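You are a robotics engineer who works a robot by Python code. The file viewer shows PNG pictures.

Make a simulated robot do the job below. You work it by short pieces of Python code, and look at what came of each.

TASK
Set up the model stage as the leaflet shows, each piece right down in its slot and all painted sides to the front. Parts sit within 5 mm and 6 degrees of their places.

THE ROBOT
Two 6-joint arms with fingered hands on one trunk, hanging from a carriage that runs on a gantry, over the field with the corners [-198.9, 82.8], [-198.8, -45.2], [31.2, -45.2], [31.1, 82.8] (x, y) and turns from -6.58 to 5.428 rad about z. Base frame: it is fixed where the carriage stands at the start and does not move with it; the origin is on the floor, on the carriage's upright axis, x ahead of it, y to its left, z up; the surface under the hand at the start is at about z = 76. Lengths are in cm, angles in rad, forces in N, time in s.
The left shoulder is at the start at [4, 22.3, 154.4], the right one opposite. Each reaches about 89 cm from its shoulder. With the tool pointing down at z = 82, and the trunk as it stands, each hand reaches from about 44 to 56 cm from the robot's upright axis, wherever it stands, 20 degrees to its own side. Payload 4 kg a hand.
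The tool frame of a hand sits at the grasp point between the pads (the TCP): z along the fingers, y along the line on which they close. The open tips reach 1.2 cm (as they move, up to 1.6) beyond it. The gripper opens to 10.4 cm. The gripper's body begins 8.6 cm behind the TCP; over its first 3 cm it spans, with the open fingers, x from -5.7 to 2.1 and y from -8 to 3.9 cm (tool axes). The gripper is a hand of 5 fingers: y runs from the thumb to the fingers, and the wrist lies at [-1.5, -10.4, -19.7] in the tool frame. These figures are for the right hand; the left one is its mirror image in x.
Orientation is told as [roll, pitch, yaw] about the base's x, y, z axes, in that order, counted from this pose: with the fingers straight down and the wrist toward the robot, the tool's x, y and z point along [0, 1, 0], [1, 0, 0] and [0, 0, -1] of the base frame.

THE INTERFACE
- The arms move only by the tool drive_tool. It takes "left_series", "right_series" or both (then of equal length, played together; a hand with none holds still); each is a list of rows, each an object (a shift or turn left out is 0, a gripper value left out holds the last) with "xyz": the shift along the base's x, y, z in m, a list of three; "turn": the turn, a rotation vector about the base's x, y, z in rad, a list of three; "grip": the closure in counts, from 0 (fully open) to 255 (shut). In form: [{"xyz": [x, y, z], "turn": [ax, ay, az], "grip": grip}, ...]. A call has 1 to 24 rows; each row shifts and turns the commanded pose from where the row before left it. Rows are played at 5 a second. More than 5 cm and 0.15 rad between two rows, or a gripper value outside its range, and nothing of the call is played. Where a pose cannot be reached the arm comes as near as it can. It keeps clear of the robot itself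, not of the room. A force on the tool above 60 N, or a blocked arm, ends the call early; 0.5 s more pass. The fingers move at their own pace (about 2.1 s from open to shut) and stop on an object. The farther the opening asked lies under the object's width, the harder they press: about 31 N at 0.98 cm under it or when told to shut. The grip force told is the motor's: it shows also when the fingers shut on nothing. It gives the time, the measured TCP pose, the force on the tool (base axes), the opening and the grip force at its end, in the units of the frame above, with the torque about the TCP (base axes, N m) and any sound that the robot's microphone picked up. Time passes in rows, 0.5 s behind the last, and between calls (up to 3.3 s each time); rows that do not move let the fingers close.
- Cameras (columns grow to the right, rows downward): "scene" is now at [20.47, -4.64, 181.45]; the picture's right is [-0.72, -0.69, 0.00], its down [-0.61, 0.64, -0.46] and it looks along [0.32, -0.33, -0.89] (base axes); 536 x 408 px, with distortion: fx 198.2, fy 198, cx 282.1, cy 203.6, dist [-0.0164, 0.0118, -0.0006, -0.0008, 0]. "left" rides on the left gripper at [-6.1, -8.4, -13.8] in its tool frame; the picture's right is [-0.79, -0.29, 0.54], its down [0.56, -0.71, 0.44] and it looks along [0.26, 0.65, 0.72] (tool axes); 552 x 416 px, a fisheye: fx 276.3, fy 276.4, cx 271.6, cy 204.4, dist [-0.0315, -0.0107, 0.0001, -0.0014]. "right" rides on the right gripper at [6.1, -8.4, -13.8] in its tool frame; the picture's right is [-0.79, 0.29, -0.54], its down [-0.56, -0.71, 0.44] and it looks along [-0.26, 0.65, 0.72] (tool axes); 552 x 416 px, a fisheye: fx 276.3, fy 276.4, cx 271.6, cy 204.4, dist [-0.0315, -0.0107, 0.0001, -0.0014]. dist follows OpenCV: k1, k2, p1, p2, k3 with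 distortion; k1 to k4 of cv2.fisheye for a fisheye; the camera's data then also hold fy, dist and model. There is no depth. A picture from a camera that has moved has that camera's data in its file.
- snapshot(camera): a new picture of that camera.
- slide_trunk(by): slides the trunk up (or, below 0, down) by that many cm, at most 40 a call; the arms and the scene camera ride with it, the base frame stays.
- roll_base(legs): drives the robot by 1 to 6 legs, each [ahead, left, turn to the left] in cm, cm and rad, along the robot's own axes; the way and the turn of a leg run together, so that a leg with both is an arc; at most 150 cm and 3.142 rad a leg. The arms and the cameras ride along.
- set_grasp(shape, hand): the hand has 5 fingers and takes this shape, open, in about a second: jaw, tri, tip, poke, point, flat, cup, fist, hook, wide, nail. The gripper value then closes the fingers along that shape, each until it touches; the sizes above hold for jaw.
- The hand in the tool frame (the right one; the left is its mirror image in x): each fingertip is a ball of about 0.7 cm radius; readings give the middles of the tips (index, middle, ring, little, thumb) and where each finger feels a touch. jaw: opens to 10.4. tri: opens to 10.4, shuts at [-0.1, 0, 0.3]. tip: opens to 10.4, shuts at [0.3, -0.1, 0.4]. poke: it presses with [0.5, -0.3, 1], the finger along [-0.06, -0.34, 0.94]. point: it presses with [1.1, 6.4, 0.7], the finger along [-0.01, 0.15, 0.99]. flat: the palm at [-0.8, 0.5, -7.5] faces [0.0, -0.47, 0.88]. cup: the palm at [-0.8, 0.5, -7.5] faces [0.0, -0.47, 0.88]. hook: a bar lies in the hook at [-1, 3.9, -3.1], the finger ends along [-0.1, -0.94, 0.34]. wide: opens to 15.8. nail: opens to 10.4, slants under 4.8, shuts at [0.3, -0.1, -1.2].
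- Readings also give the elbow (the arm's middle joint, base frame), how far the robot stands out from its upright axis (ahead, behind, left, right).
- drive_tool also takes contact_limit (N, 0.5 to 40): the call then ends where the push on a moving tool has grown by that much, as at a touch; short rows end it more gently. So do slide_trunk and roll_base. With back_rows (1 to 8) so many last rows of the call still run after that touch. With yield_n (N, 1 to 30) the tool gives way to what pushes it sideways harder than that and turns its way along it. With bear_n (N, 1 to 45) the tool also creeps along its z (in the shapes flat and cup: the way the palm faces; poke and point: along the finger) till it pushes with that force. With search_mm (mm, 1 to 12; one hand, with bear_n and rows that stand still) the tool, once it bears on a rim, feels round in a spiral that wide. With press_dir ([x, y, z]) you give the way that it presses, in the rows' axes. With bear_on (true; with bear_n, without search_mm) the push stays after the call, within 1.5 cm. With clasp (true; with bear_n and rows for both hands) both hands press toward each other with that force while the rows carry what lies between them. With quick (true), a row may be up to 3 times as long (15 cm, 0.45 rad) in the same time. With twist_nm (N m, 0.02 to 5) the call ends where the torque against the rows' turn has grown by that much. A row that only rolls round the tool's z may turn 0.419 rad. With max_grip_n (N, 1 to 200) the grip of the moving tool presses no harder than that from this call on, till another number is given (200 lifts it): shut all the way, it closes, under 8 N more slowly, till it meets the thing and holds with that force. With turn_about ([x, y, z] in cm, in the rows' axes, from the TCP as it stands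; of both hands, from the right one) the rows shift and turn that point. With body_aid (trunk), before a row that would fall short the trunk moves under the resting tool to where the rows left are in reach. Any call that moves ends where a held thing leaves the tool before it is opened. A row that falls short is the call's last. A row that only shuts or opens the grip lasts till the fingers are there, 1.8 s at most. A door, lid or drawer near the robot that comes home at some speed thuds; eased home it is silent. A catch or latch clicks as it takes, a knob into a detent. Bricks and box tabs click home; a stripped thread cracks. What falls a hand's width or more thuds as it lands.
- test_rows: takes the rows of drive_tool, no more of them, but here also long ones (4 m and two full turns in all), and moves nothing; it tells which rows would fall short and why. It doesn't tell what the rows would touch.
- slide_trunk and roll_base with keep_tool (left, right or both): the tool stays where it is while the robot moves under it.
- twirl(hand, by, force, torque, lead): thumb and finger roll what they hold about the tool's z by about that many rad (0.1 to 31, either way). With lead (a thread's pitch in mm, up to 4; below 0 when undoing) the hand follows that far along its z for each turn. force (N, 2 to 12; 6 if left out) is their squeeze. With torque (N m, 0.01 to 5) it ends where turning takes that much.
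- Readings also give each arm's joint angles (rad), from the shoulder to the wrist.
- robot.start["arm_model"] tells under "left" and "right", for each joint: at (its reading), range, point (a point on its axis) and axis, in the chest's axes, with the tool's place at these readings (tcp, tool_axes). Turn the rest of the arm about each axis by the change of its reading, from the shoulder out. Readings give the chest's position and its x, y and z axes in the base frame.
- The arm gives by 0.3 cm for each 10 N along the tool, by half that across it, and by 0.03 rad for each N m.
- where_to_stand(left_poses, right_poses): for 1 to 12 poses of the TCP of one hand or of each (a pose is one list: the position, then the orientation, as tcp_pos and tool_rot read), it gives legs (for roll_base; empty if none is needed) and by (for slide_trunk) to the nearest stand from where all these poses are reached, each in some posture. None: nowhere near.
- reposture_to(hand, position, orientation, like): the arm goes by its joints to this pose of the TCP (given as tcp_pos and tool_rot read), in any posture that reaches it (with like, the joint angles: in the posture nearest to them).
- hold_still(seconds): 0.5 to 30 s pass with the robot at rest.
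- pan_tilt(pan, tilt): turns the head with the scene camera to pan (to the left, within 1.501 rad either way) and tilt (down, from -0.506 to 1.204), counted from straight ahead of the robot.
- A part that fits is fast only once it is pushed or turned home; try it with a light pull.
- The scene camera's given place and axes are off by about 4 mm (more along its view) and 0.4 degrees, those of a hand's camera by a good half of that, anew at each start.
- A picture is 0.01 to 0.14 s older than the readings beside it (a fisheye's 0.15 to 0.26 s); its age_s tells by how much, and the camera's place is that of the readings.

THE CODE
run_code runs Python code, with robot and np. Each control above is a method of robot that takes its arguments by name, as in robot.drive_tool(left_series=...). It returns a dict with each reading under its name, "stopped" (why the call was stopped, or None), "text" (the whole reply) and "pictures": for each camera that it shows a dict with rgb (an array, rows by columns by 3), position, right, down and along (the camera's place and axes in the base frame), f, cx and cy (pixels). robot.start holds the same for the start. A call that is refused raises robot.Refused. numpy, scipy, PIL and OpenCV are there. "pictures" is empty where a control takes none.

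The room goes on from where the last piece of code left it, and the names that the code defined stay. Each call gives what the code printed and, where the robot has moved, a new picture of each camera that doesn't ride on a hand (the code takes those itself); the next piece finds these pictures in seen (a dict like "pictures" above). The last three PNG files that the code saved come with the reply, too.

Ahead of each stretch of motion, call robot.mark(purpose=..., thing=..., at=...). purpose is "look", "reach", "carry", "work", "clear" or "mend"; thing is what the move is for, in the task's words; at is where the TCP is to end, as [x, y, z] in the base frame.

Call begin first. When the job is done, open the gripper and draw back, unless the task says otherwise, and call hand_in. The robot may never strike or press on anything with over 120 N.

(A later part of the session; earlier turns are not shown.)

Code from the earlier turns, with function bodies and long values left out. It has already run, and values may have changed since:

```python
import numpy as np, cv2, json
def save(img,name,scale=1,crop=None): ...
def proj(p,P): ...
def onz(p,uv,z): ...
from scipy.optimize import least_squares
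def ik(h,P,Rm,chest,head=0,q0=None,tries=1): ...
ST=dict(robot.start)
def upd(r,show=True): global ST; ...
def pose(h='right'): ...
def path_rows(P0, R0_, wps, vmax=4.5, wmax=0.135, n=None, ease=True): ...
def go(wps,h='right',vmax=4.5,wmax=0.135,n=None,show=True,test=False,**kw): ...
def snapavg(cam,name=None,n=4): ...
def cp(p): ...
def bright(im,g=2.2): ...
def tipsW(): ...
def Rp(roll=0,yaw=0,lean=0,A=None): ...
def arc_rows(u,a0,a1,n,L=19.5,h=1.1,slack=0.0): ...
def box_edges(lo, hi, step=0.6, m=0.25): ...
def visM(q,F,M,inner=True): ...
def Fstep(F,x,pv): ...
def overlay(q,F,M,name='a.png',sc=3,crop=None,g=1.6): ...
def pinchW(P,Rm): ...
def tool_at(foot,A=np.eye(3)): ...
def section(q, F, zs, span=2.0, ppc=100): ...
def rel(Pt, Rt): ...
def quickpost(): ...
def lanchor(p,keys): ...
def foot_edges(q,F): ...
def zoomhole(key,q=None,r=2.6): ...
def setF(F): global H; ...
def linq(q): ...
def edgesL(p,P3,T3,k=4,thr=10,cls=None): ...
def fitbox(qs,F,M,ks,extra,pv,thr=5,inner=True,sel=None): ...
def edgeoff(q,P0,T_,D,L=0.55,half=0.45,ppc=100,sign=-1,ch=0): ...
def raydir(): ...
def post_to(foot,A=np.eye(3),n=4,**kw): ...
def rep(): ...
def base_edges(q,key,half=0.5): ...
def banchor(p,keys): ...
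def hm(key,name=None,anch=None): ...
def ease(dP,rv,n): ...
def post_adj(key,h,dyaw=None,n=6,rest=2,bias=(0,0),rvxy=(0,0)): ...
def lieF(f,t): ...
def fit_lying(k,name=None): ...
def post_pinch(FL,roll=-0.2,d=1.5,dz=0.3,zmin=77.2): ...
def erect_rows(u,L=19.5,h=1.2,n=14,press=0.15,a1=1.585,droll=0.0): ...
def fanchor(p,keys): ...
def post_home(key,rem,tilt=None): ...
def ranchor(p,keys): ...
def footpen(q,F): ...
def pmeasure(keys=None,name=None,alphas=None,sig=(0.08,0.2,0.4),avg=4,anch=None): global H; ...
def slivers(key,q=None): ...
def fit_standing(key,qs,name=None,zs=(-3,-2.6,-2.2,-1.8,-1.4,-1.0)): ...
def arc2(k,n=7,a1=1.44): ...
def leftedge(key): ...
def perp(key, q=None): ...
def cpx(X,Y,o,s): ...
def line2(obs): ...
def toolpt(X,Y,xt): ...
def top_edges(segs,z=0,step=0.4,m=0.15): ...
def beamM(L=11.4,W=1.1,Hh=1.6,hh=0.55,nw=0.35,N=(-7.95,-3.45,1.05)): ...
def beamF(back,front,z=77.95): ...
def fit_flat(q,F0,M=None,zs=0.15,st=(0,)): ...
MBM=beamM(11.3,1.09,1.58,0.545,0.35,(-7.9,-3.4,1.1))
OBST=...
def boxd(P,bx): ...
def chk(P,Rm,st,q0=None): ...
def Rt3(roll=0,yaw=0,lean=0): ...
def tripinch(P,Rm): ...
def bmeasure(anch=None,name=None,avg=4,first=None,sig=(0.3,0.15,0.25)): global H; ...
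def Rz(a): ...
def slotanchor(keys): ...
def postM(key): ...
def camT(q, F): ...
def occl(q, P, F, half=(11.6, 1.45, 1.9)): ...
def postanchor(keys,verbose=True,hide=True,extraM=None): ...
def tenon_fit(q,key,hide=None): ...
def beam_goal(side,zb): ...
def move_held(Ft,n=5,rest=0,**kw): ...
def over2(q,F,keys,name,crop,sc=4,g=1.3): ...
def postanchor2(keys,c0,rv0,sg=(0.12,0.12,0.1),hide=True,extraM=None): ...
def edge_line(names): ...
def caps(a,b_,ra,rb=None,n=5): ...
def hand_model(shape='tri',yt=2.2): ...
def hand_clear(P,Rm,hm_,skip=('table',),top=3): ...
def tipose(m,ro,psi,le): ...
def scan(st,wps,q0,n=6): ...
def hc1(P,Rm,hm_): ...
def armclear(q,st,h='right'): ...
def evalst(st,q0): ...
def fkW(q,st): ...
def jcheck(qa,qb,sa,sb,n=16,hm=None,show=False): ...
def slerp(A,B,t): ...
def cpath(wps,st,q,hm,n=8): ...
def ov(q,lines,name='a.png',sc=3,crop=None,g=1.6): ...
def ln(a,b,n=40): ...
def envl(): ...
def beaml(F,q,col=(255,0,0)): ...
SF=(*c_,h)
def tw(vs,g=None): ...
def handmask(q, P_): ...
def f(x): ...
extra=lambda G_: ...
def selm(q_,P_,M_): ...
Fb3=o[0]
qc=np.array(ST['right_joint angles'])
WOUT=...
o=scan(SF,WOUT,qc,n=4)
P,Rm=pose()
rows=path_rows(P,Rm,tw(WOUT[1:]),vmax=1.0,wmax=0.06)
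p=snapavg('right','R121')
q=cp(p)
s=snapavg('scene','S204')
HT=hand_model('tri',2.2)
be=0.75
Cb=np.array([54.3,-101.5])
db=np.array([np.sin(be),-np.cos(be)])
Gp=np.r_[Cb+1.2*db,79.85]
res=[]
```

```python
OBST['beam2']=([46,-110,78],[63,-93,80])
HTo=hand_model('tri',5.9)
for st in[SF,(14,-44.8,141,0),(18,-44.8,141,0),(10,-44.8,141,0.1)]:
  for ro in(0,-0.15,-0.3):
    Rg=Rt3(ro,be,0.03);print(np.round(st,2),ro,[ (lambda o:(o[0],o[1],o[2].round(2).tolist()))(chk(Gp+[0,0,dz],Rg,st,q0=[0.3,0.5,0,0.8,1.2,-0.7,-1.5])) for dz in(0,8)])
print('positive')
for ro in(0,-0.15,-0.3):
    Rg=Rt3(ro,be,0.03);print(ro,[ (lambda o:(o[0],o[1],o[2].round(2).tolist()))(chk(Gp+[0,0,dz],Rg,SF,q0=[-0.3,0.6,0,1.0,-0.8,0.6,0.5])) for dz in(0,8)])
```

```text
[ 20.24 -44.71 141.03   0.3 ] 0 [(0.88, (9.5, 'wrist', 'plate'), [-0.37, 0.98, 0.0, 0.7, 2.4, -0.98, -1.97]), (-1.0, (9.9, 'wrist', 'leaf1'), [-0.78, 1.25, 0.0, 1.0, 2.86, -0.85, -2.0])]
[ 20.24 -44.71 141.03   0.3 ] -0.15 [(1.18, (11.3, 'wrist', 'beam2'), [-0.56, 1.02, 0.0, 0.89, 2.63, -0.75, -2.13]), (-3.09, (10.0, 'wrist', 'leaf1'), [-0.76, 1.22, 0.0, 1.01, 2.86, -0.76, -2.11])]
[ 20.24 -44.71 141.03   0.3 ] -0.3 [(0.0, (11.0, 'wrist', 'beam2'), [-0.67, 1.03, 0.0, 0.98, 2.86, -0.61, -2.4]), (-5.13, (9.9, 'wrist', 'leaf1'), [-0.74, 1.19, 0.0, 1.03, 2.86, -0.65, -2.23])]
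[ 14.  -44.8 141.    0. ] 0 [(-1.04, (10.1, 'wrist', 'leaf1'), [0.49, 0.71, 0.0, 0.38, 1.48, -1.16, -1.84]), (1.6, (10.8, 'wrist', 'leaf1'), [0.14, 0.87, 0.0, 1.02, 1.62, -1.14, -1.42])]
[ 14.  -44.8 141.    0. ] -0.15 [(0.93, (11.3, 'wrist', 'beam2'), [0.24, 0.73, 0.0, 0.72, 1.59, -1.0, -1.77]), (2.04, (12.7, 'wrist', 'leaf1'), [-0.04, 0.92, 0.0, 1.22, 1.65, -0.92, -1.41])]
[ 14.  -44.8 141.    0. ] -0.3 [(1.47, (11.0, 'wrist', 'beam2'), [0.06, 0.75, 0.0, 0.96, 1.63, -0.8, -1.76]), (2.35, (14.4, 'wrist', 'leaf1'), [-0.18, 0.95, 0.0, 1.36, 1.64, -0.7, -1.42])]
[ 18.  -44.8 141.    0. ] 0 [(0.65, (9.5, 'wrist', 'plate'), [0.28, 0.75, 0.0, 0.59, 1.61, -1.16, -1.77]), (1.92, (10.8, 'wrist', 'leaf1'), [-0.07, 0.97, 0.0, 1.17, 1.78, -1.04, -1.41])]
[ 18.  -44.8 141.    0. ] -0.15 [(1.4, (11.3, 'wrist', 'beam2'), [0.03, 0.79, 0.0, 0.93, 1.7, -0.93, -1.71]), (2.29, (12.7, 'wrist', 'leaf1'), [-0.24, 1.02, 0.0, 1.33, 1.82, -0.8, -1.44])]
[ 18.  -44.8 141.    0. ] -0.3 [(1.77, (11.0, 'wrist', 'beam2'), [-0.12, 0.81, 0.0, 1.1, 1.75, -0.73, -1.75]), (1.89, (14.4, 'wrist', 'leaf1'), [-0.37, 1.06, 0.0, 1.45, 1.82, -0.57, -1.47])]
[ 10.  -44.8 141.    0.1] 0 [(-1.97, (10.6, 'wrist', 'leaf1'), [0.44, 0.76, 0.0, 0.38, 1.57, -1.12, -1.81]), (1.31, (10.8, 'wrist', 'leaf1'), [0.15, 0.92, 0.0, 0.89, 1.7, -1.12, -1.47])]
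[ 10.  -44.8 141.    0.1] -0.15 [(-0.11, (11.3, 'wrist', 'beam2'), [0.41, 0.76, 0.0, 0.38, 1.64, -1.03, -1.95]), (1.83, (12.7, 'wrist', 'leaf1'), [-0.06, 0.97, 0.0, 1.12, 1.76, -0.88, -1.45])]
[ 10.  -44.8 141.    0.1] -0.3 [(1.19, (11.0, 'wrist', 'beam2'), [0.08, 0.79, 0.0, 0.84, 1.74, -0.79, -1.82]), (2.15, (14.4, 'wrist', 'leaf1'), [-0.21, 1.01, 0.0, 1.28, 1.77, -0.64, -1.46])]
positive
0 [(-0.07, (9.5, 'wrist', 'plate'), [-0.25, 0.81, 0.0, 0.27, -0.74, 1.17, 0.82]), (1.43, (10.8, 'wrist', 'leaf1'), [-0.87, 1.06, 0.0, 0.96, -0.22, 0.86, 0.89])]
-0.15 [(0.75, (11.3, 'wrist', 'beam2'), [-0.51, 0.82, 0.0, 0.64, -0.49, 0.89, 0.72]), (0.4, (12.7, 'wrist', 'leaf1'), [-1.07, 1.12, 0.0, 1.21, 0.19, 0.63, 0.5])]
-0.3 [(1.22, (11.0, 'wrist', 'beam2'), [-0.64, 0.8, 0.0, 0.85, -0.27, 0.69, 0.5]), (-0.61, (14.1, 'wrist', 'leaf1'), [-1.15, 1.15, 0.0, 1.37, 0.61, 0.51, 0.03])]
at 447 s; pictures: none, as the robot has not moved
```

```python
for vA in([49.5,-96,84,-.6,.92,.03],[52,-98,85.5,-.6,.85,.03],[54,-101,87,-.55,.8,.03],[55,-102,88,-.7,.8,.03]):
    PA_,RA_=tipose(vA[:3],*vA[3:]);qA,e,m=ik('right',PA_,RA_,SF[:3],SF[3],q0=[-0.9,0.7,0,1.38,0.39,0.5,-0.41]);print(vA,qA.round(2),round(e,2),round(m,2))
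    for st in[(16,-44.8,141,0),(12,-44.8,141,0.0),(16,-44.8,141,0.15),(18,-44.8,141,-0.15)]:
      for dz in(8,13):
        Rg=Rt3(-0.22,be,0.03);qB,e,m=ik('right',Gp+[-1,0,dz],Rg,st[:3],st[3],q0=[-0.1,0.9,0,1.3,1.6,-0.8,-1.4])
        print('   ',st,dz,round(e,2),qB.round(2),jcheck(qA,qB,st,st,hm=HTo,n=14))
```

```text
[49.5, -96, 84, -0.6, 0.92, 0.03] [-1.15  0.89  0.    1.66  1.15  0.51 -0.94] 0.04 0.0
    (16, -44.8, 141, 0) 8 0.0 [-0.25  1.01  0.    1.37  1.78 -0.72 -1.44] ((14.5, 'wrist', 'leaf1'), (-0.4, 'fing', 'beam2'))
    (16, -44.8, 141, 0) 13 0.0 [-0.42  1.23  0.    1.52  1.95 -0.59 -1.37] ((15.7, 'wrist', 'FR'), (2.0, 'fing', 'beam2'))
    (12, -44.8, 141, 0.0) 8 0.0 [-0.06  0.91  0.    1.26  1.62 -0.85 -1.41] ((14.5, 'wrist', 'leaf1'), (-0.5, 'fing', 'beam2'))
    (12, -44.8, 141, 0.0) 13 0.0 [-0.18  1.06  0.    1.43  1.69 -0.78 -1.27] ((15.8, 'wrist', 'FR'), (1.9, 'fing', 'beam2'))
    (16, -44.8, 141, 0.15) 8 0.0 [-0.62  1.25  0.    1.31  2.51 -0.5  -1.85] ((14.2, 'wrist', 'FR'), (-1.1, 'fing', 'beam2'))
    (16, -44.8, 141, 0.15) 13 1.62 [-0.76  1.45  0.    1.32  2.86 -0.51 -2.01] ((14.3, 'wrist', 'FR'), (-0.2, 'fing', 'beam2'))
    (18, -44.8, 141, -0.15) 8 0.0 [-0.01  0.81  0.    1.35  1.48 -0.95 -1.4 ] ((14.5, 'wrist', 'leaf1'), (-0.7, 'fing', 'beam2'))
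    (18, -44.8, 141, -0.15) 13 0.0 [-0.09  0.94  0.    1.52  1.53 -0.91 -1.25] ((15.7, 'wrist', 'FR'), (1.8, 'fing', 'beam2'))
[52, -98, 85.5, -0.6, 0.85, 0.03] [-1.15  0.99  0.    1.67  1.37  0.54 -1.01] 0.67 0.0
    (16, -44.8, 141, 0) 8 0.0 [-0.25  1.01  0.    1.37  1.78 -0.72 -1.44] ((14.5, 'wrist', 'leaf1'), (0.9, 'fing', 'beam2'))
    (16, -44.8, 141, 0) 13 0.0 [-0.42  1.23  0.    1.52  1.95 -0.59 -1.37] ((16.2, 'wrist', 'FR'), (3.0, 'fing', 'beam2'))
    (12, -44.8, 141, 0.0) 8 0.0 [-0.06  0.91  0.    1.26  1.62 -0.85 -1.41] ((14.5, 'wrist', 'leaf1'), (0.5, 'fing', 'beam2'))
    (12, -44.8, 141, 0.0) 13 0.0 [-0.18  1.06  0.    1.43  1.69 -0.78 -1.27] ((16.4, 'wrist', 'leaf1'), (2.8, 'fing', 'beam2'))
    (16, -44.8, 141, 0.15) 8 0.0 [-0.62  1.25  0.    1.31  2.51 -0.5  -1.85] ((14.3, 'wrist', 'FR'), (-0.0, 'fing', 'beam2'))
    (16, -44.8, 141, 0.15) 13 1.62 [-0.76  1.45  0.    1.32  2.86 -0.51 -2.01] ((14.3, 'wrist', 'FR'), (0.5, 'fing', 'beam2'))
    (18, -44.8, 141, -0.15) 8 0.0 [-0.01  0.81  0.    1.35  1.48 -0.95 -1.4 ] ((14.5, 'wrist', 'leaf1'), (0.6, 'fing', 'beam2'))
    (18, -44.8, 141, -0.15) 13 0.0 [-0.09  0.94  0.    1.52  1.53 -0.91 -1.25] ((16.4, 'wrist', 'leaf1'), (3.0, 'fing', 'beam2'))
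[54, -101, 87, -0.55, 0.8, 0.03] [-1.15  1.08  0.    1.59  1.38  0.54 -0.85] 1.4 0.0
    (16, -44.8, 141, 0) 8 0.0 [-0.25  1.01  0.    1.37  1.78 -0.72 -1.44] ((14.5, 'wrist', 'leaf1'), (1.8, 'fing', 'beam2'))
    (16, -44.8, 141, 0) 13 0.0 [-0.42  1.23  0.    1.52  1.95 -0.59 -1.37] ((16.4, 'wrist', 'leaf1'), (3.4, 'fing', 'plate'))
    (12, -44.8, 141, 0.0) 8 0.0 [-0.06  0.91  0.    1.26  1.62 -0.85 -1.41] ((14.5, 'wrist', 'leaf1'), (1.3, 'fing', 'beam2'))
    (12, -44.8, 141, 0.0) 13 0.0 [-0.18  1.06  0.    1.43  1.69 -0.78 -1.27] ((16.4, 'wrist', 'leaf1'), (3.4, 'fing', 'plate'))
    (16, -44.8, 141, 0.15) 8 0.0 [-0.62  1.25  0.    1.31  2.51 -0.5  -1.85] ((14.5, 'wrist', 'leaf1'), (1.1, 'fing', 'beam2'))
    (16, -44.8, 141, 0.15) 13 1.62 [-0.76  1.45  0.    1.32  2.86 -0.51 -2.01] ((14.8, 'wrist', 'leaf1'), (1.7, 'fing', 'beam2'))
    (18, -44.8, 141, -0.15) 8 0.0 [-0.01  0.81  0.    1.35  1.48 -0.95 -1.4 ] ((14.5, 'wrist', 'leaf1'), (1.0, 'fing', 'beam2'))
    (18, -44.8, 141, -0.15) 13 0.0 [-0.09  0.94  0.    1.52  1.53 -0.91 -1.25] ((16.4, 'wrist', 'leaf1'), (3.4, 'fing', 'plate'))
[55, -102, 88, -0.7, 0.8, 0.03] [-1.15  1.07  0.    1.62  1.5   0.64 -1.06] 1.05 0.0
    (16, -44.8, 141, 0) 8 0.0 [-0.25  1.01  0.    1.37  1.78 -0.72 -1.44] ((14.5, 'wrist', 'leaf1'), (2.3, 'fing', 'beam2'))
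    (16, -44.8, 141, 0) 13 0.0 [-0.42  1.23  0.    1.52  1.95 -0.59 -1.37] ((16.4, 'wrist', 'leaf1'), (3.4, 'fing', 'plate'))
    (12, -44.8, 141, 0.0) 8 0.0 [-0.06  0.91  0.    1.26  1.62 -0.85 -1.41] ((14.5, 'wrist', 'leaf1'), (1.9, 'fing', 'beam2'))
    (12, -44.8, 141, 0.0) 13 0.0 [-0.18  1.06  0.    1.43  1.69 -0.78 -1.27] ((16.4, 'wrist', 'leaf1'), (3.4, 'fing', 'plate'))
    (16, -44.8, 141, 0.15) 8 0.0 [-0.62  1.25  0.    1.31  2.51 -0.5  -1.85] ((14.5, 'wrist', 'leaf1'), (1.3, 'fing', 'beam2'))
    (16, -44.8, 141, 0.15) 13 1.62 [-0.76  1.45  0.    1.32  2.86 -0.51 -2.01] ((14.8, 'wrist', 'leaf1'), (2.0, 'fing', 'beam2'))
    (18, -44.8, 141, -0.15) 8 0.0 [-0.01  0.81  0.    1.35  1.48 -0.95 -1.4 ] ((14.5, 'wrist', 'leaf1'), (1.5, 'fing', 'beam2'))
    (18, -44.8, 141, -0.15) 13 0.0 [-0.09  0.94  0.    1.52  1.53 -0.91 -1.25] ((16.4, 'wrist', 'leaf1'), (3.4, 'fing', 'plate'))
at 447 s; pictures: none, as the robot has not moved
```

```python
OBST.pop('beam2')
def withbeam(hm,Rg,be_,Pg,Cb_):
    u=np.array([np.sin(be_),-np.cos(be_),0]);W=np.r_[Cb_,79.15]+u*np.linspace(-10.6,10.6,15)[:,None]
    S=np.c_[(W-Pg)@Rg,np.full(15,1.4)];return np.vstack([hm[0],S]),np.r_[hm[1],['beam']*15]
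ro=-0.25;Rg=Rt3(ro,be,0.03);HB=withbeam(HT,Rg,be,Gp,Cb)
qg,e,m=ik('right',Gp,Rg,SF[:3],SF[3],q0=[-0.6,0.8,0,0.8,-0.3,0.7,0.5]);print(qg.round(2),e,m)
qL,e,m=ik('right',Gp+[-2.5,0,4],Rg,SF[:3],SF[3],q0=qg);print(qL.round(2),e,m)
Rpl=Rt3(ro,-np.pi/2,0.03)
for cz in(141,150,160):
  for x,th in[(-10,-0.15),(-5,-0.15),(0,-0.15),(-5,0),(0,-0.3)]:
    st=(x,-44.8,cz,th);o=[chk([42.7,-80.8,z],Rpl,st,q0=[.39,.04,0,1.44,-.69,-1.74,1.38]) for z in(100.2,105)]
    if min(o[0][0],o[1][0])<0.3: continue
    out=[]
    for PB_,yw in(([42.7,-80.8,112],-1.57),([35,-95,108],-1.3),([28,-100,106],-1.1)):
        qB,e,m=ik('right',PB_,Rt3(ro,yw,0.03),st[:3],st[3],q0=o[1][2]);out.append((round(e,1),jcheck(qL,qB,st,st,hm=HB,n=14)[1]))
    print(st,o[0][0],o[1][0],o[0][2].round(2),out)
```

```text
[-0.61  0.81  0.    0.79 -0.35  0.75  0.58] 2.5147752002440554e-12 0.5445785800813258
[-0.93  0.94  0.    1.13  0.04  0.6   0.41] 3.563164572780641e-14 0.21775605945658083
(-10, -44.8, 141, -0.15) 0.99 0.78 [ 0.69 -0.2   0.    0.89 -0.9  -1.76  1.38] [(np.float64(0.0), (-2.0, 'beam', 'table')), (np.float64(0.0), (2.6, 'beam', 'table')), (np.float64(0.0), (6.0, 'beam', 'table'))]
(-5, -44.8, 141, -0.15) 0.92 0.54 [ 0.52 -0.22  0.    1.17 -0.95 -1.82  1.27] [(np.float64(0.0), (-2.9, 'beam', 'table')), (np.float64(0.0), (2.0, 'beam', 'table')), (np.float64(0.0), (5.4, 'beam', 'table'))]
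(0, -44.8, 141, -0.15) 0.83 0.43 [ 0.37 -0.23  0.    1.4  -1.   -1.84  1.18] [(np.float64(0.5), (-3.3, 'wrist', 'FR')), (np.float64(0.0), (1.4, 'beam', 'table')), (np.float64(0.0), (5.6, 'beam', 'table'))]
(-10, -44.8, 150, -0.15) 0.52 1.02 [ 0.73 -0.18  0.    0.54 -0.86 -1.55  1.62] [(np.float64(0.0), (-1.1, 'cam', 'FR')), (np.float64(0.0), (6.9, 'cam', 'FR')), (np.float64(0.0), (11.9, 'beam', 'table'))]
(-5, -44.8, 150, -0.15) 1.04 0.97 [ 0.51 -0.19  0.    0.92 -0.9  -1.64  1.48] [(np.float64(0.0), (-1.0, 'cam', 'FR')), (np.float64(0.0), (6.9, 'cam', 'FR')), (np.float64(0.0), (12.0, 'cam', 'FR'))]
(0, -44.8, 150, -0.15) 0.99 0.91 [ 0.34 -0.2   0.    1.18 -0.93 -1.68  1.39] [(np.float64(0.0), (-1.1, 'cam', 'FR')), (np.float64(0.0), (6.4, 'cam', 'FR')), (np.float64(0.0), (11.7, 'cam', 'FR'))]
(-5, -44.8, 150, 0) 1.35 0.82 [ 0.39 -0.06  0.    1.12 -0.78 -1.74  1.47] [(np.float64(0.0), (-0.9, 'cam', 'FR')), (np.float64(0.0), (6.9, 'cam', 'FR')), (np.float64(0.0), (11.1, 'beam', 'FR'))]
(0, -44.8, 160, -0.15) 1.02 1.08 [ 0.4  -0.17  0.    0.76 -0.9  -1.45  1.66] [(np.float64(0.0), (3.9, 'beam', 'BR')), (np.float64(0.0), (10.2, 'cam', 'FR')), (np.float64(0.0), (11.7, 'beam', 'FR'))]
(-5, -44.8, 160, 0) 0.82 1.39 [ 0.47 -0.05  0.    0.67 -0.76 -1.47  1.72] [(np.float64(0.0), (3.6, 'beam', 'BR')), (np.float64(0.0), (10.9, 'beam', 'FR')), (np.float64(0.0), (11.3, 'beam', 'FR'))]
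(0, -44.8, 160, -0.3) 0.4 0.52 [ 0.54 -0.27  0.    0.48 -1.01 -1.36  1.74] [(np.float64(0.0), (2.7, 'thumb', 'FR')), (np.float64(0.0), (9.7, 'cam', 'FR')), (np.float64(0.0), (12.1, 'beam', 'FR'))]
at 447 s; pictures: none, as the robot has not moved
```

```python
W2=[[59,-97,81.2,-.97,.95,.08],[53.5,-96,80.7,-.8,.93,.08],[49.5,-95.1,79.9,-.66,.9,.09],[48.4,-94.8,79.6,-.62,.9,.09],[48.4,-94.8,79.25,-.62,.9,.09]]
qc=np.array(ST['right_joint angles'])
for o in scan(SF,W2,qc,n=2): print(o)
P,Rm=pose();rows=path_rows(P,Rm,tw(W2[1:4]),vmax=1.1,wmax=0.06)
t=robot.test_rows(right_series=rows)['text'];print(len(rows),t[:300])
if t.startswith('every'):
    ST.pop('right_touch',None)
    r=upd(robot.drive_tool(right_series=rows,contact_limit=3));print(ST['right_joint angles'],tipsW()[[0,4]].round(2),ST.get('right_touch'))
    p=snapavg('right','R122');q=cp(p);q['raw']=p;save(bright(p['rgb'],1.3),'a.png',2);s=snapavg('scene','S205');save(s['rgb'],'b.png',5,crop=(290,130,430,260))
```

```text
([53.5, -96.0, 80.7, -0.8, 0.93, 0.08], np.float64(0.0), np.float64(0.31), [1.35, 0.66, 0.59, -0.76], (8.0, 'wrist', 'FR'), [(1.5, 'thumb', 'rack'), (1.8, 'fing', 'rack')])
([49.5, -95.1, 79.9, -0.66, 0.9, 0.09], np.float64(0.0), np.float64(0.23), [1.39, 0.63, 0.55, -0.63], (8.1, 'wrist', 'FR'), [(1.0, 'fing', 'rack'), (1.7, 'thumb', 'rack')])
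([48.4, -94.8, 79.6, -0.62, 0.9, 0.09], np.float64(0.0), np.float64(0.21), [1.39, 0.58, 0.54, -0.57], (8.3, 'wrist', 'FR'), [(0.9, 'fing', 'rack'), (2.5, 'thumb', 'rack')])
([48.4, -94.8, 79.25, -0.62, 0.9, 0.09], np.float64(0.0), np.float64(0.23), [1.36, 0.55, 0.55, -0.55], (8.3, 'wrist', 'FR'), [(0.6, 'fing', 'rack'), (2.4, 'thumb', 'rack')])
11 every row is in reach
right fingertips at the last pose, as now bent (base frame): [[49.3, -93.7, 79.7], [45.9, -94.1, 85.3], [46.1, -95.3, 86.7], [46.4, -96.4, 87.9], [47.3, -96.2, 79.5]]
t 452.0 stopped None | R [48.48, -94.89, 80.13] [-0.599, -0.222, 0.767] F [-0.6, -0.5, -0.3] T [0.01, -0.03, -0.01] w 1.54 gf 5.2 | base [20.37, -44.81, 0.304]
   extra {'right_touch': [[0.59, 0.79, 0.4], None, None, None, [0.12, -1.36, 0.45]], "right joints allow a turn about the tool's z of": [2.618, -2.967]}
[-0.935, 0.627, 0.0, 1.379, 0.579, 0.553, -0.557] [[ 49.3  -93.63  79.77]
 [ 47.22 -96.3   79.51]] [[0.59, 0.79, 0.4], None, None, None, [0.12, -1.36, 0.45]]
at 452 s; pictures: scene, a.png, b.png
```

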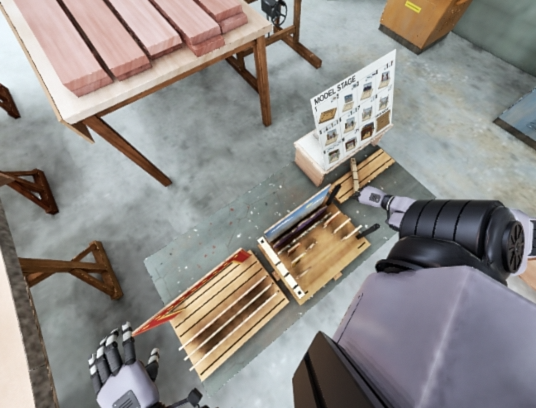

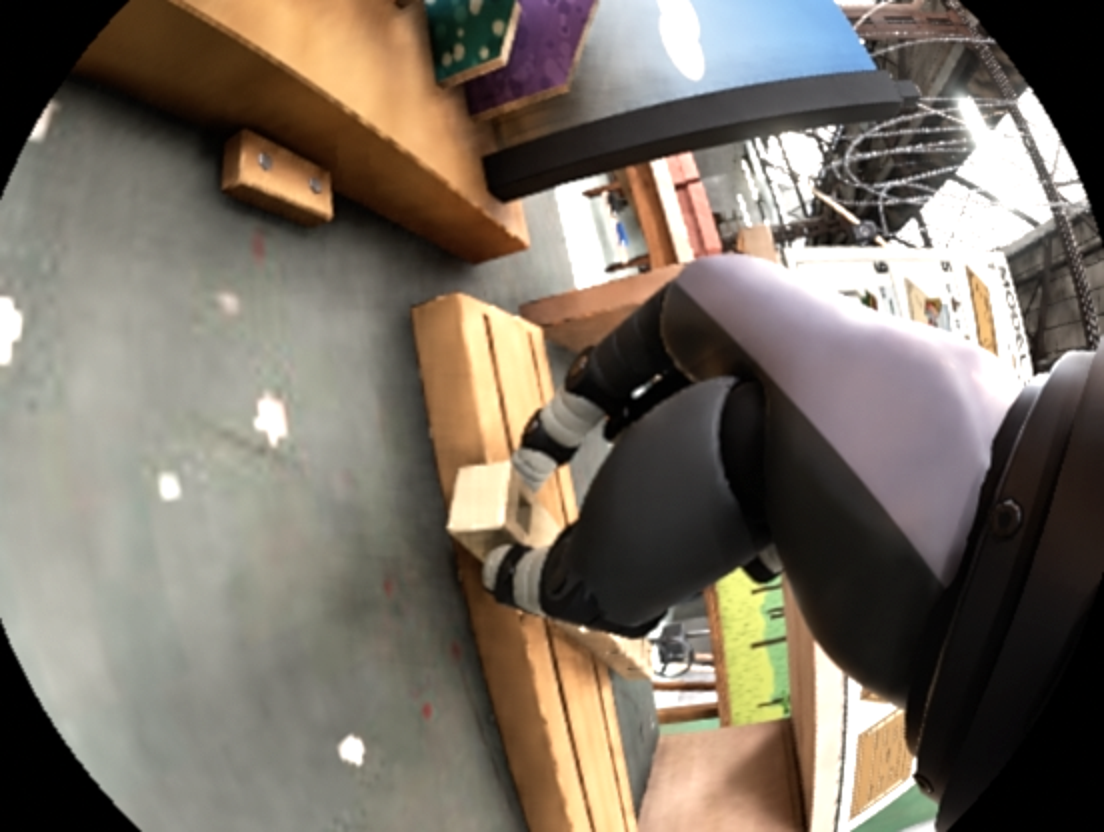

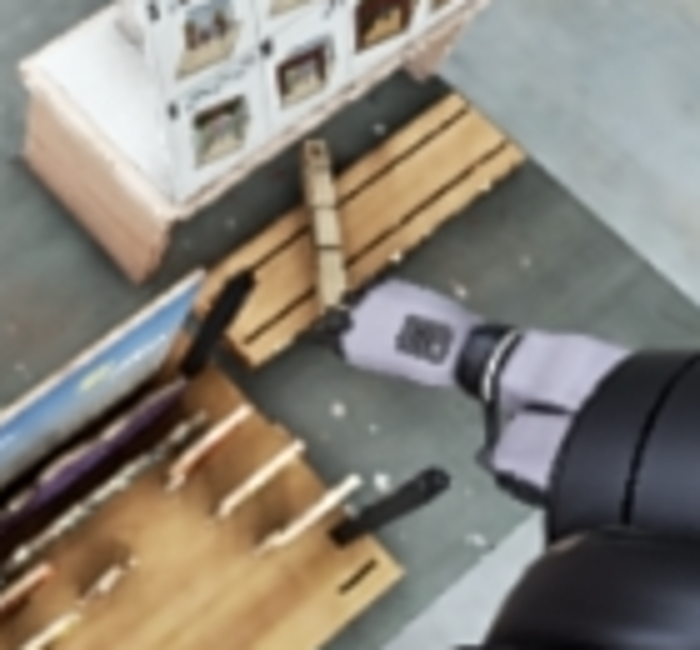

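```python
qs=cp(s);far=onz(qs,np.array([[316/5+290-.4,150/5+130-.4]]),79.9)[0];print(far, onz(qs,np.array([[457/5+289.6,94/5+129.6],[525/5+289.6,155/5+129.6],[252/5+289.6,367/5+129.6]]),78.35).round(1))
tp=tipsW()[[0,4]].mean(0);dd=(far-tp)[:2];dd/=np.linalg.norm(dd);print(tp,np.arctan2(dd[0],-dd[1]))
Fb4=beamF(tp[:2]-0.8*dd,tp[:2]+19.2*dd,80.1)
extra=lambda G_:np.r_[(G_[0][2]-80.1)/0.3,G_[1][2,0]/0.03,G_[1][2,1]/0.04,(G_[0]-Fb4[0])[:2]/0.6,(np.arctan2(G_[1][1,0],G_[1][0,0])-np.arctan2(Fb4[1][1,0],Fb4[1][0,0]))/0.04]
HP=hand_model('tip',1.7)
o=max((fitbox([q],(Fb4[0]+[dx,dy,0],Fb4[1]),MBM,(5,3,2,2),extra,np.zeros(3),thr=4,sel=lambda q_,P_,M_:~handmask(q_,P_)) for dx in(-.3,.3) for dy in(-.3,.3)),key=lambda o:o[1])
Fb5=o[0];print(o[1:4],Fb5[0],Fb5[1].round(3),((tipsW()[[0,4]]-Fb5[0])@Fb5[1]).round(2))
ov(q,beaml(Fb5,q)+envl(),sc=6,crop=(200,200,350,370),g=1.2)
```

```text
[  64.1  -107.37   79.9 ] [[  60.4 -125.7   78.4]
 [  50.7 -125.7   78.4]
 [  50.6  -86.2   78.4]]
[ 48.26 -94.97  79.64] 0.9064441371062183
(np.float64(19.691914966966444), np.float64(0.7030357418468294), 61) [  55.05 -101.24   79.79] [[-0.76 -0.65  0.03]
 [ 0.65 -0.76 -0.04]
 [ 0.05 -0.01  1.  ]] [[ 9.3  -2.03 -0.54]
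 [ 9.12  1.36 -0.74]]
at 452 s; pictures: a.png
```

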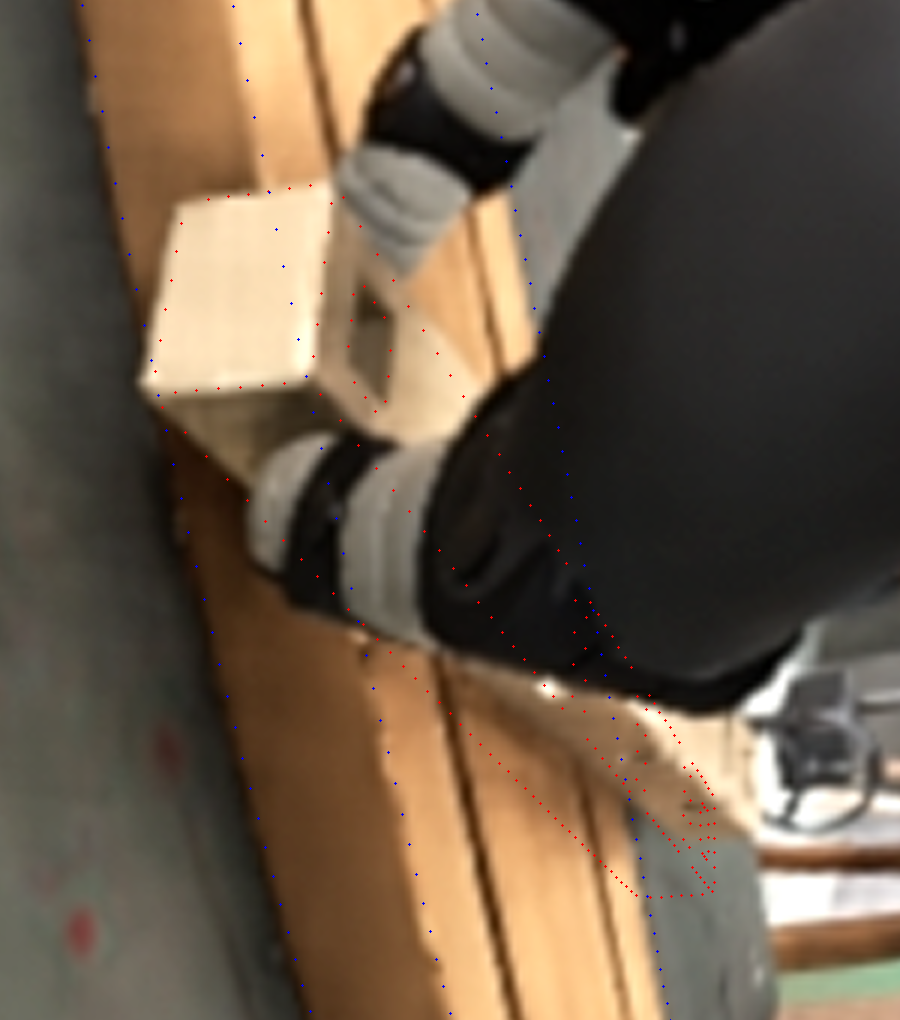

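```python
P,Rm=pose();rows=path_rows(P,Rm,[(P+[-1.3,0.3,-0.15],Rm),(P+[-1.5,0.35,-0.42],Rm)],n=4)
r=upd(robot.drive_tool(right_series=rows,contact_limit=1.5));print(tipsW()[[0,4]].round(2))
p=snapavg('right','R123');q=cp(p);q['raw']=p;s=snapavg('scene','S206');save(s['rgb'],'b.png',8,crop=(330,140,400,210));save(bright(p['rgb'],1.2),'a.png',6,crop=(200,200,350,370))
be=0.9;db=np.array([np.sin(be),-np.cos(be)]);Cb=tipsW()[[0,4]].mean(0)[:2]+9.2*db;Gp=np.r_[Cb+1.2*db,79.85];print(Cb,Gp)
for ro in(-0.2,-0.3):
    Rg=Rt3(ro,be,0.03)
    for d in([0,0,0],[0,0,2.5],[-2,1,4]):
        print(ro,d,chk(Gp+d,Rg,SF,q0=[-0.6,0.8,0,0.8,-0.3,0.7,0.5]),hand_clear(Gp+d,Rg,HT,skip=('table','rack')))
```

```text
t 453.1 stopped None | R [46.96, -94.59, 79.75] [-0.592, -0.223, 0.763] F [0.0, -0.6, 0.7] T [-0.04, -0.01, 0.0] w 1.54 gf 5.1 | base [20.37, -44.81, 0.304]
   extra {'right_touch': [[0.68, 0.78, 0.38], None, None, None, [0.13, -1.4, 0.36]], "right joints allow a turn about the tool's z of": [2.618, -2.793]}
[[ 47.78 -93.33  79.39]
 [ 45.69 -96.    79.12]]
[  53.95 -100.38] [  54.89 -101.13   79.85]
-0.2 [0, 0, 0] (0.79, (11.1, 'wrist', 'plate'), array([-0.52,  0.82,  0.  ,  0.66, -0.53,  0.94,  0.61])) [(3.8, 'curl', 'plate'), (4.0, 'back', 'plate'), (5.1, 'curl', 'rack')]
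-0.2 [0, 0, 2.5] (1.2, (11.4, 'wrist', 'leaf1'), array([-0.67,  0.89,  0.  ,  0.84, -0.41,  0.85,  0.62])) [(3.3, 'curl', 'plate'), (3.5, 'back', 'plate'), (5.0, 'back', 'leaf1')]
-0.2 [-2, 1, 4] (1.41, (13.5, 'wrist', 'leaf1'), array([-0.87,  0.94,  0.  ,  1.05, -0.21,  0.74,  0.53])) [(5.0, 'curl', 'plate'), (5.5, 'back', 'plate'), (6.7, 'curl', 'leaf1')]
-0.3 [0, 0, 0] (1.07, (12.4, 'wrist', 'plate'), array([-0.6 ,  0.81,  0.  ,  0.78, -0.39,  0.82,  0.47])) [(4.4, 'curl', 'plate'), (4.5, 'back', 'plate'), (5.2, 'curl', 'rack')]
-0.3 [0, 0, 2.5] (1.45, (12.8, 'wrist', 'leaf1'), array([-0.75,  0.88,  0.  ,  0.95, -0.25,  0.73,  0.46])) [(3.8, 'curl', 'plate'), (4.2, 'back', 'plate'), (5.6, 'back', 'leaf1')]
-0.3 [-2, 1, 4] (1.09, (15.0, 'wrist', 'leaf1'), array([-0.93,  0.94,  0.  ,  1.16, -0.03,  0.63,  0.32])) [(5.4, 'curl', 'plate'), (6.2, 'back', 'plate'), (7.1, 'curl', 'leaf1')]
at 453 s; pictures: scene, b.png, a.png
```

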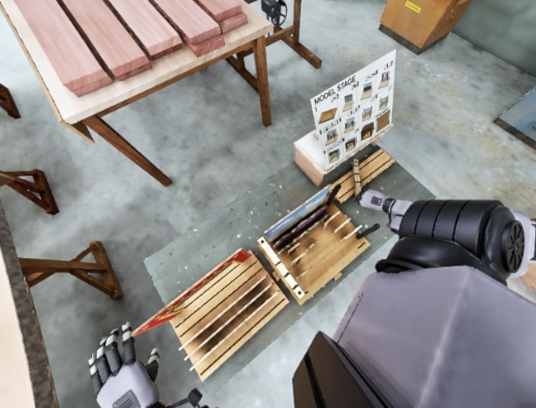

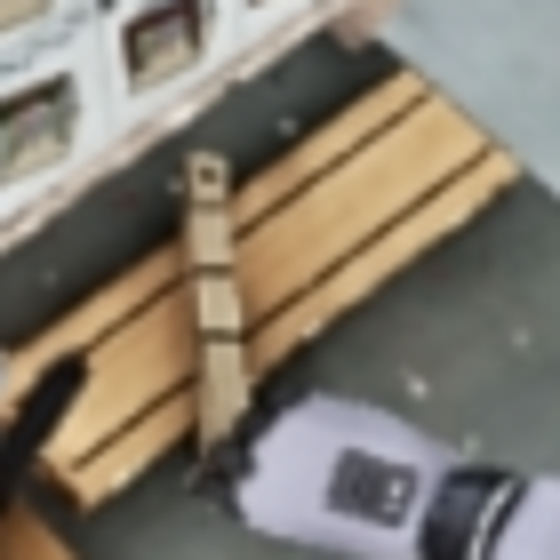

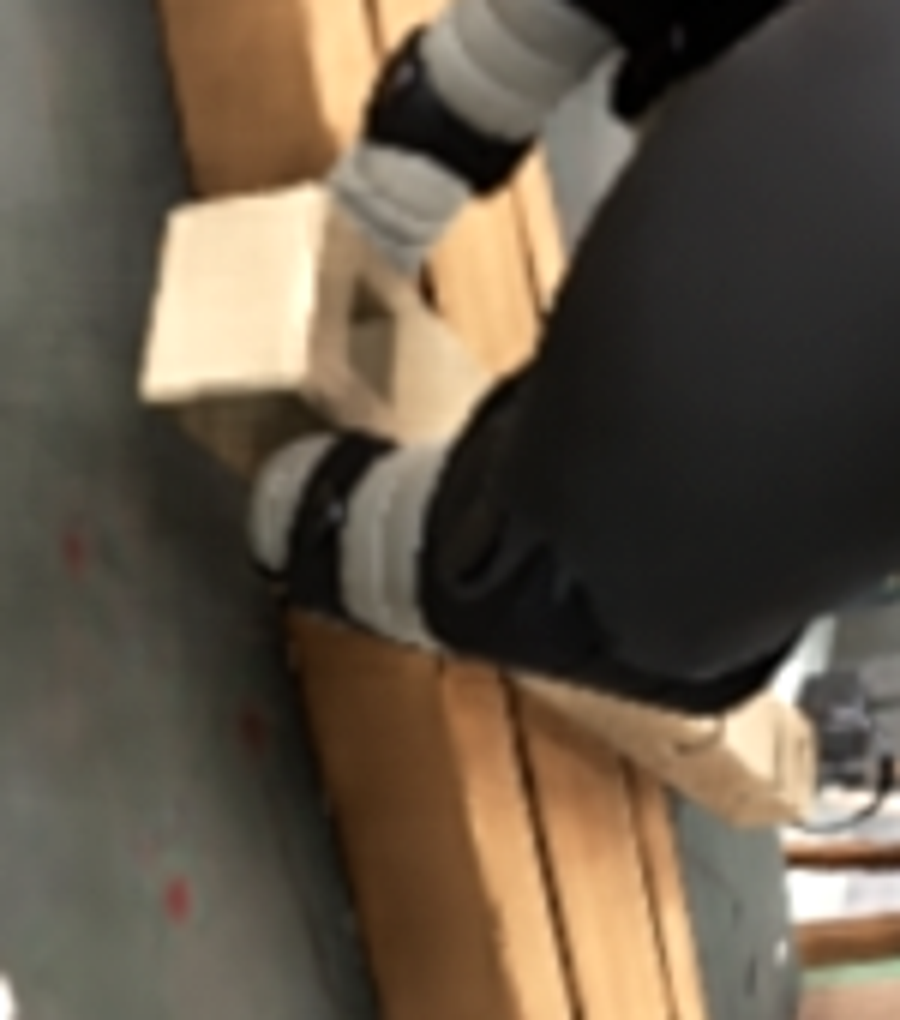

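```python
ro=-0.22;Rg=Rt3(ro,be,0.03);P,Rm=pose();Ph=Gp+[-1.2,0.8,3.4]
wp=[(P+[0.8,-0.65,1.6],slerp(Rm,Rg,0.15)),(P+[3,-2.4,2.9],slerp(Rm,Rg,0.5)),(Ph,Rg)]
print(cpath([(P,Rm)]+wp,SF,ST['right_joint angles'],hand_model('tip',2.5),n=4))
robot.mark(purpose='reach',thing='second beam',at=Gp.tolist())
rows=[{'xyz':[0,0,0.001],'grip':165},{},{}]+path_rows(P,Rm,wp,vmax=2.0,wmax=0.08)
t=robot.test_rows(right_series=rows)['text'];print(len(rows),t[:300])
if t.startswith('every'):
    r=upd(robot.drive_tool(right_series=rows));print(ST['right_joint angles'])
    if not r['stopped']: r=upd(robot.set_grasp(shape='tri',hand='right'))
    p=snapavg('right','R124');q=cp(p);q['raw']=p;save(bright(p['rgb'],1.2),'a.png',2)
```

```text
(array([-0.81,  0.92,  0.  ,  1.  , -0.26,  0.75,  0.54]), (np.float64(0.0), np.float64(0.12), np.float64(0.49), (8.5, 'wrist', 'FR'), (1.5, 'fing', 'rack')))
10 every row is in reach
right fingertips at the last pose, as now bent (base frame): [[54.1, -98.8, 82.9], [53.1, -100.6, 89.1], [54.1, -101.8, 90.1], [55.0, -103.0, 90.9], [52.6, -101.8, 82.9]]
t 455.6 stopped None | R [53.71, -100.37, 83.19] [-0.222, -0.074, 0.908] F [0.1, 0.3, 1.3] T [-0.02, 0.03, 0.01] w 3.37 gf 0.0 | base [20.37, -44.81, 0.304]
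   extra {"right joints allow a turn about the tool's z of": [0.349, -3.665]}
[-0.813, 0.922, 0.0, 1.004, -0.25, 0.749, 0.538]
t 456.5 stopped None | R [53.72, -100.35, 83.19] [-0.223, -0.077, 0.91] F [-0.1, -0.1, 1.4] T [-0.01, -0.02, 0.0] w 9.37 gf 0.0 | base [20.37, -44.81, 0.304]
at 457 s; pictures: scene, a.png
```

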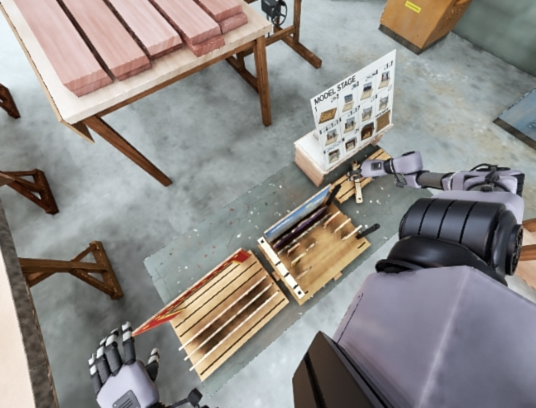

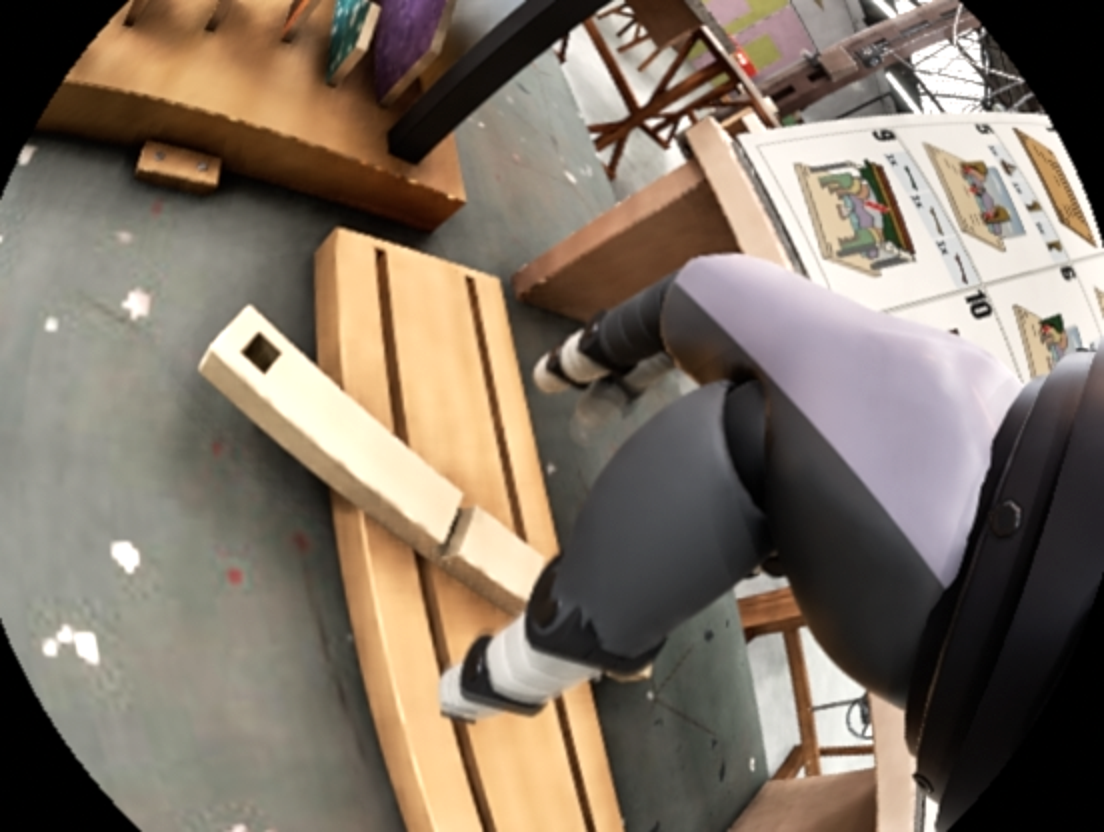

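```python
F0b=beamF(Cb-10*db,Cb+10*db,79.95)
HP=hand_model('tri',5.6)
extra=lambda G_:np.r_[(G_[0][2]-79.95)/0.2,G_[1][2,0]/0.008,G_[1][2,1]/0.01,(G_[0]-F0b[0])[:2]/1.0]
o=max((fitbox([q],(F0b[0]+[dx,dy,0],Rz(da)@F0b[1]),MBM,(7,4,2,2),extra,np.zeros(3),thr=5,sel=lambda q_,P_,M_:~handmask(q_,P_)) for dx in(-.3,.3) for dy in(-.3,.3) for da in(-.03,.03)),key=lambda o:o[1])
Fb6=o[0];be=np.arctan2(-Fb6[1][0,0],Fb6[1][1,0]);print(o[1:4],Fb6[0],be,ST['right_fingertips'])
ov(q,beaml(Fb6,q),sc=4,crop=(80,130,350,370),g=1.1)
```

```text
(np.float64(59.197871992462105), np.float64(0.24297955123693038), 107) [  54.29 -100.32   80.37] 0.9098936332289297 [[1.11, 5.85, 0.26], [-1.02, 5.42, 0.35], [-2.68, -0.69, -5.46], [-4.24, -0.97, -6.21], [0.04, -5.94, 0.07]]
at 457 s; pictures: a.png
```

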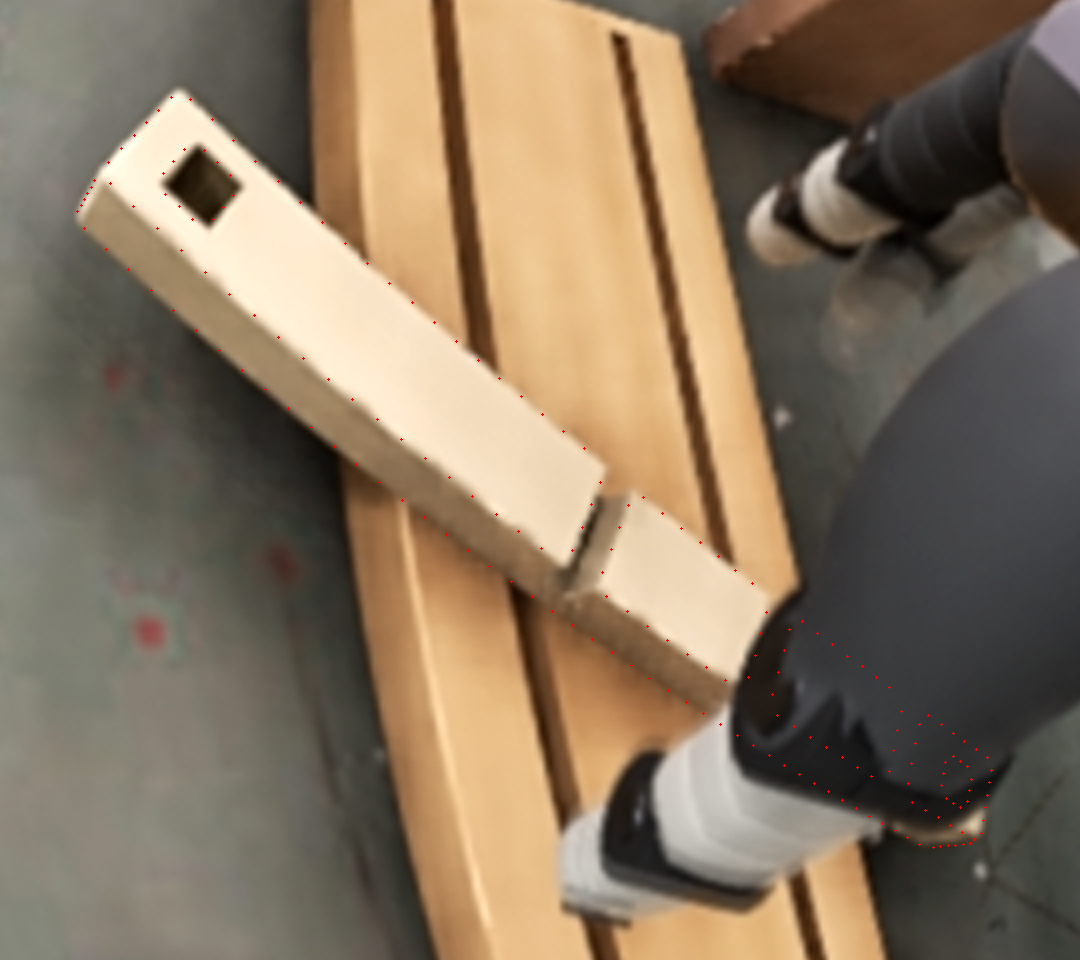

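```python
sg=1 if Fb6[1][0,1]<0 else -1   # +sg*Y = near (thumb) side
pts=np.array([[163,184],[199,143],[243,186],[211,229],[607,467],[565,567],[637,492],[603,592],[180,88],[101,173],[76,215]])/4+[80,130]-0.375
M4=np.array([[10.55,.55,0],[10.55,-.55,0],[9.45,-.55,0],[9.45,.55,0],[1.45,-1.1,0],[1.45,1.1,0],[.75,-1.1,0],[.75,1.1,0],[11.3,-1.1,0],[11.3,1.1,0],[11.3,1.1,-1.6]])*[1,sg,1]
def f(x):
    Fx=(Fb6[0]+x[:3],Rz(x[3])@Fb6[1]);return np.r_[((proj(q,Fx[0]+M4@Fx[1].T)-pts)/0.6).ravel(),(Fx[0][2]-79.95)/0.25]
r_=least_squares(f,np.zeros(4));Fb7=(Fb6[0]+r_.x[:3],Rz(r_.x[3])@Fb6[1]);print(r_.x.round(3),r_.fun.round(1),Fb7[0])
ov(q,beaml(Fb7,q)+envl(),sc=4,crop=(80,100,350,370),g=1.1)
```

```text
[ 0.05 -0.03 -0.   -0.  ] [-2.2 -0.4 -0.7 -1.4  1.2 -0.1 -1.1  0.7  0.8  0.4  1.2  0.4 -0.3 -0.6 -2.1 -0.7  1.9  0.2  0.7 -0.1  0.6  1.6  1.7] [  54.34 -100.35   80.37]
at 457 s; pictures: a.png
```

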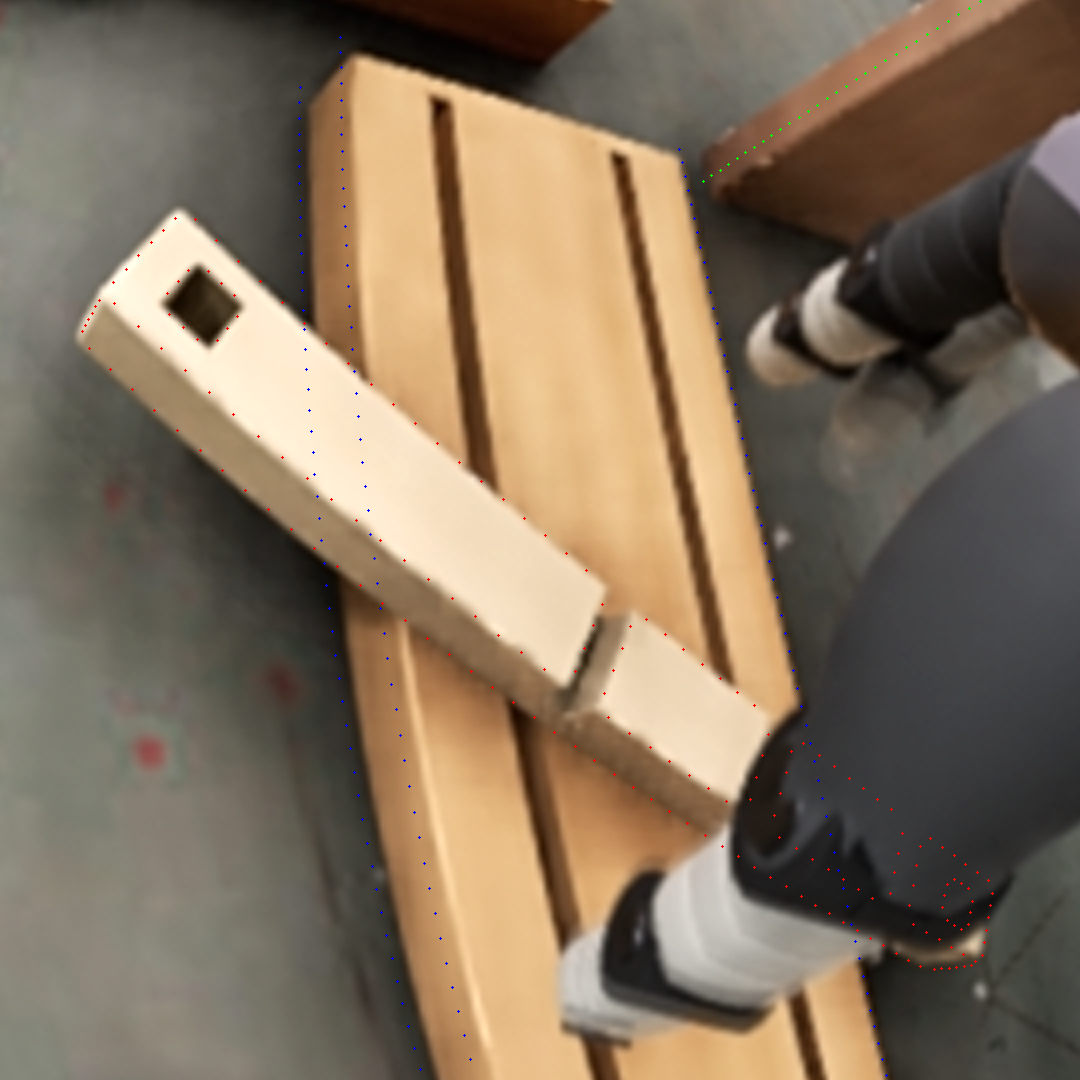

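```python
be=0.908;Rg=Rt3(-0.22,be,0.03);mc=Fb7[0]-1.15*Fb7[1][:,0];mc[2]=79.62;G=mc-Rg@np.array([-0.1,-0.05,0.33]);print(G)
P,Rm=pose();rows=[{'grip':178}]+path_rows(P,Rm,[(G+[0,0,2.3],Rg)],n=5)+[{}]
r=upd(robot.drive_tool(right_series=rows))
print(ST['right_fingertips'],((tipsW()[[0,1,4]]-Fb7[0])@Fb7[1]).round(2))
ST.pop('right_touch',None)
r=go([(G,Rg)],vmax=0.9,contact_limit=2.5)
print(((tipsW()[[0,1,4]]-Fb7[0])@Fb7[1]).round(2),ST.get('right_touch'))
p=snapavg('right','R125');q=cp(p);q['raw']=p;ov(q,beaml(Fb7,q),sc=4,crop=(80,100,350,370),g=1.1)
```

```text
[  55.13 -100.93   79.92]
t 461.6 stopped None | R [55.15, -100.85, 82.39] [-0.223, -0.067, 0.918] F [-0.3, 0.1, -0.6] T [0.01, 0.03, -0.02] w 3.13 gf 0.1 | base [20.37, -44.81, 0.304]
   extra {"right joints allow a turn about the tool's z of": [0.524, -3.491]}
[[0.87, 2.33, 0.41], [-1.02, 2.33, 0.43], [-2.59, -0.72, -5.63], [-4.24, -0.97, -6.21], [0.04, -2.36, 0.25]] [[-0.16 -2.44  1.61]
 [-2.01 -2.43  2.  ]
 [-1.    2.25  1.58]]
t 463.2 stopped None | R [55.11, -100.96, 80.0] [-0.216, -0.079, 0.917] F [0.3, -0.3, -0.6] T [-0.01, -0.02, -0.02] w 3.13 gf 0.0 | base [20.37, -44.81, 0.304]
   extra {"right joints allow a turn about the tool's z of": [0.524, -3.491]}
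[[-0.19 -2.36 -0.75]
 [-2.04 -2.35 -0.37]
 [-1.02  2.33 -0.84]] None
at 463 s; pictures: scene, a.png
```

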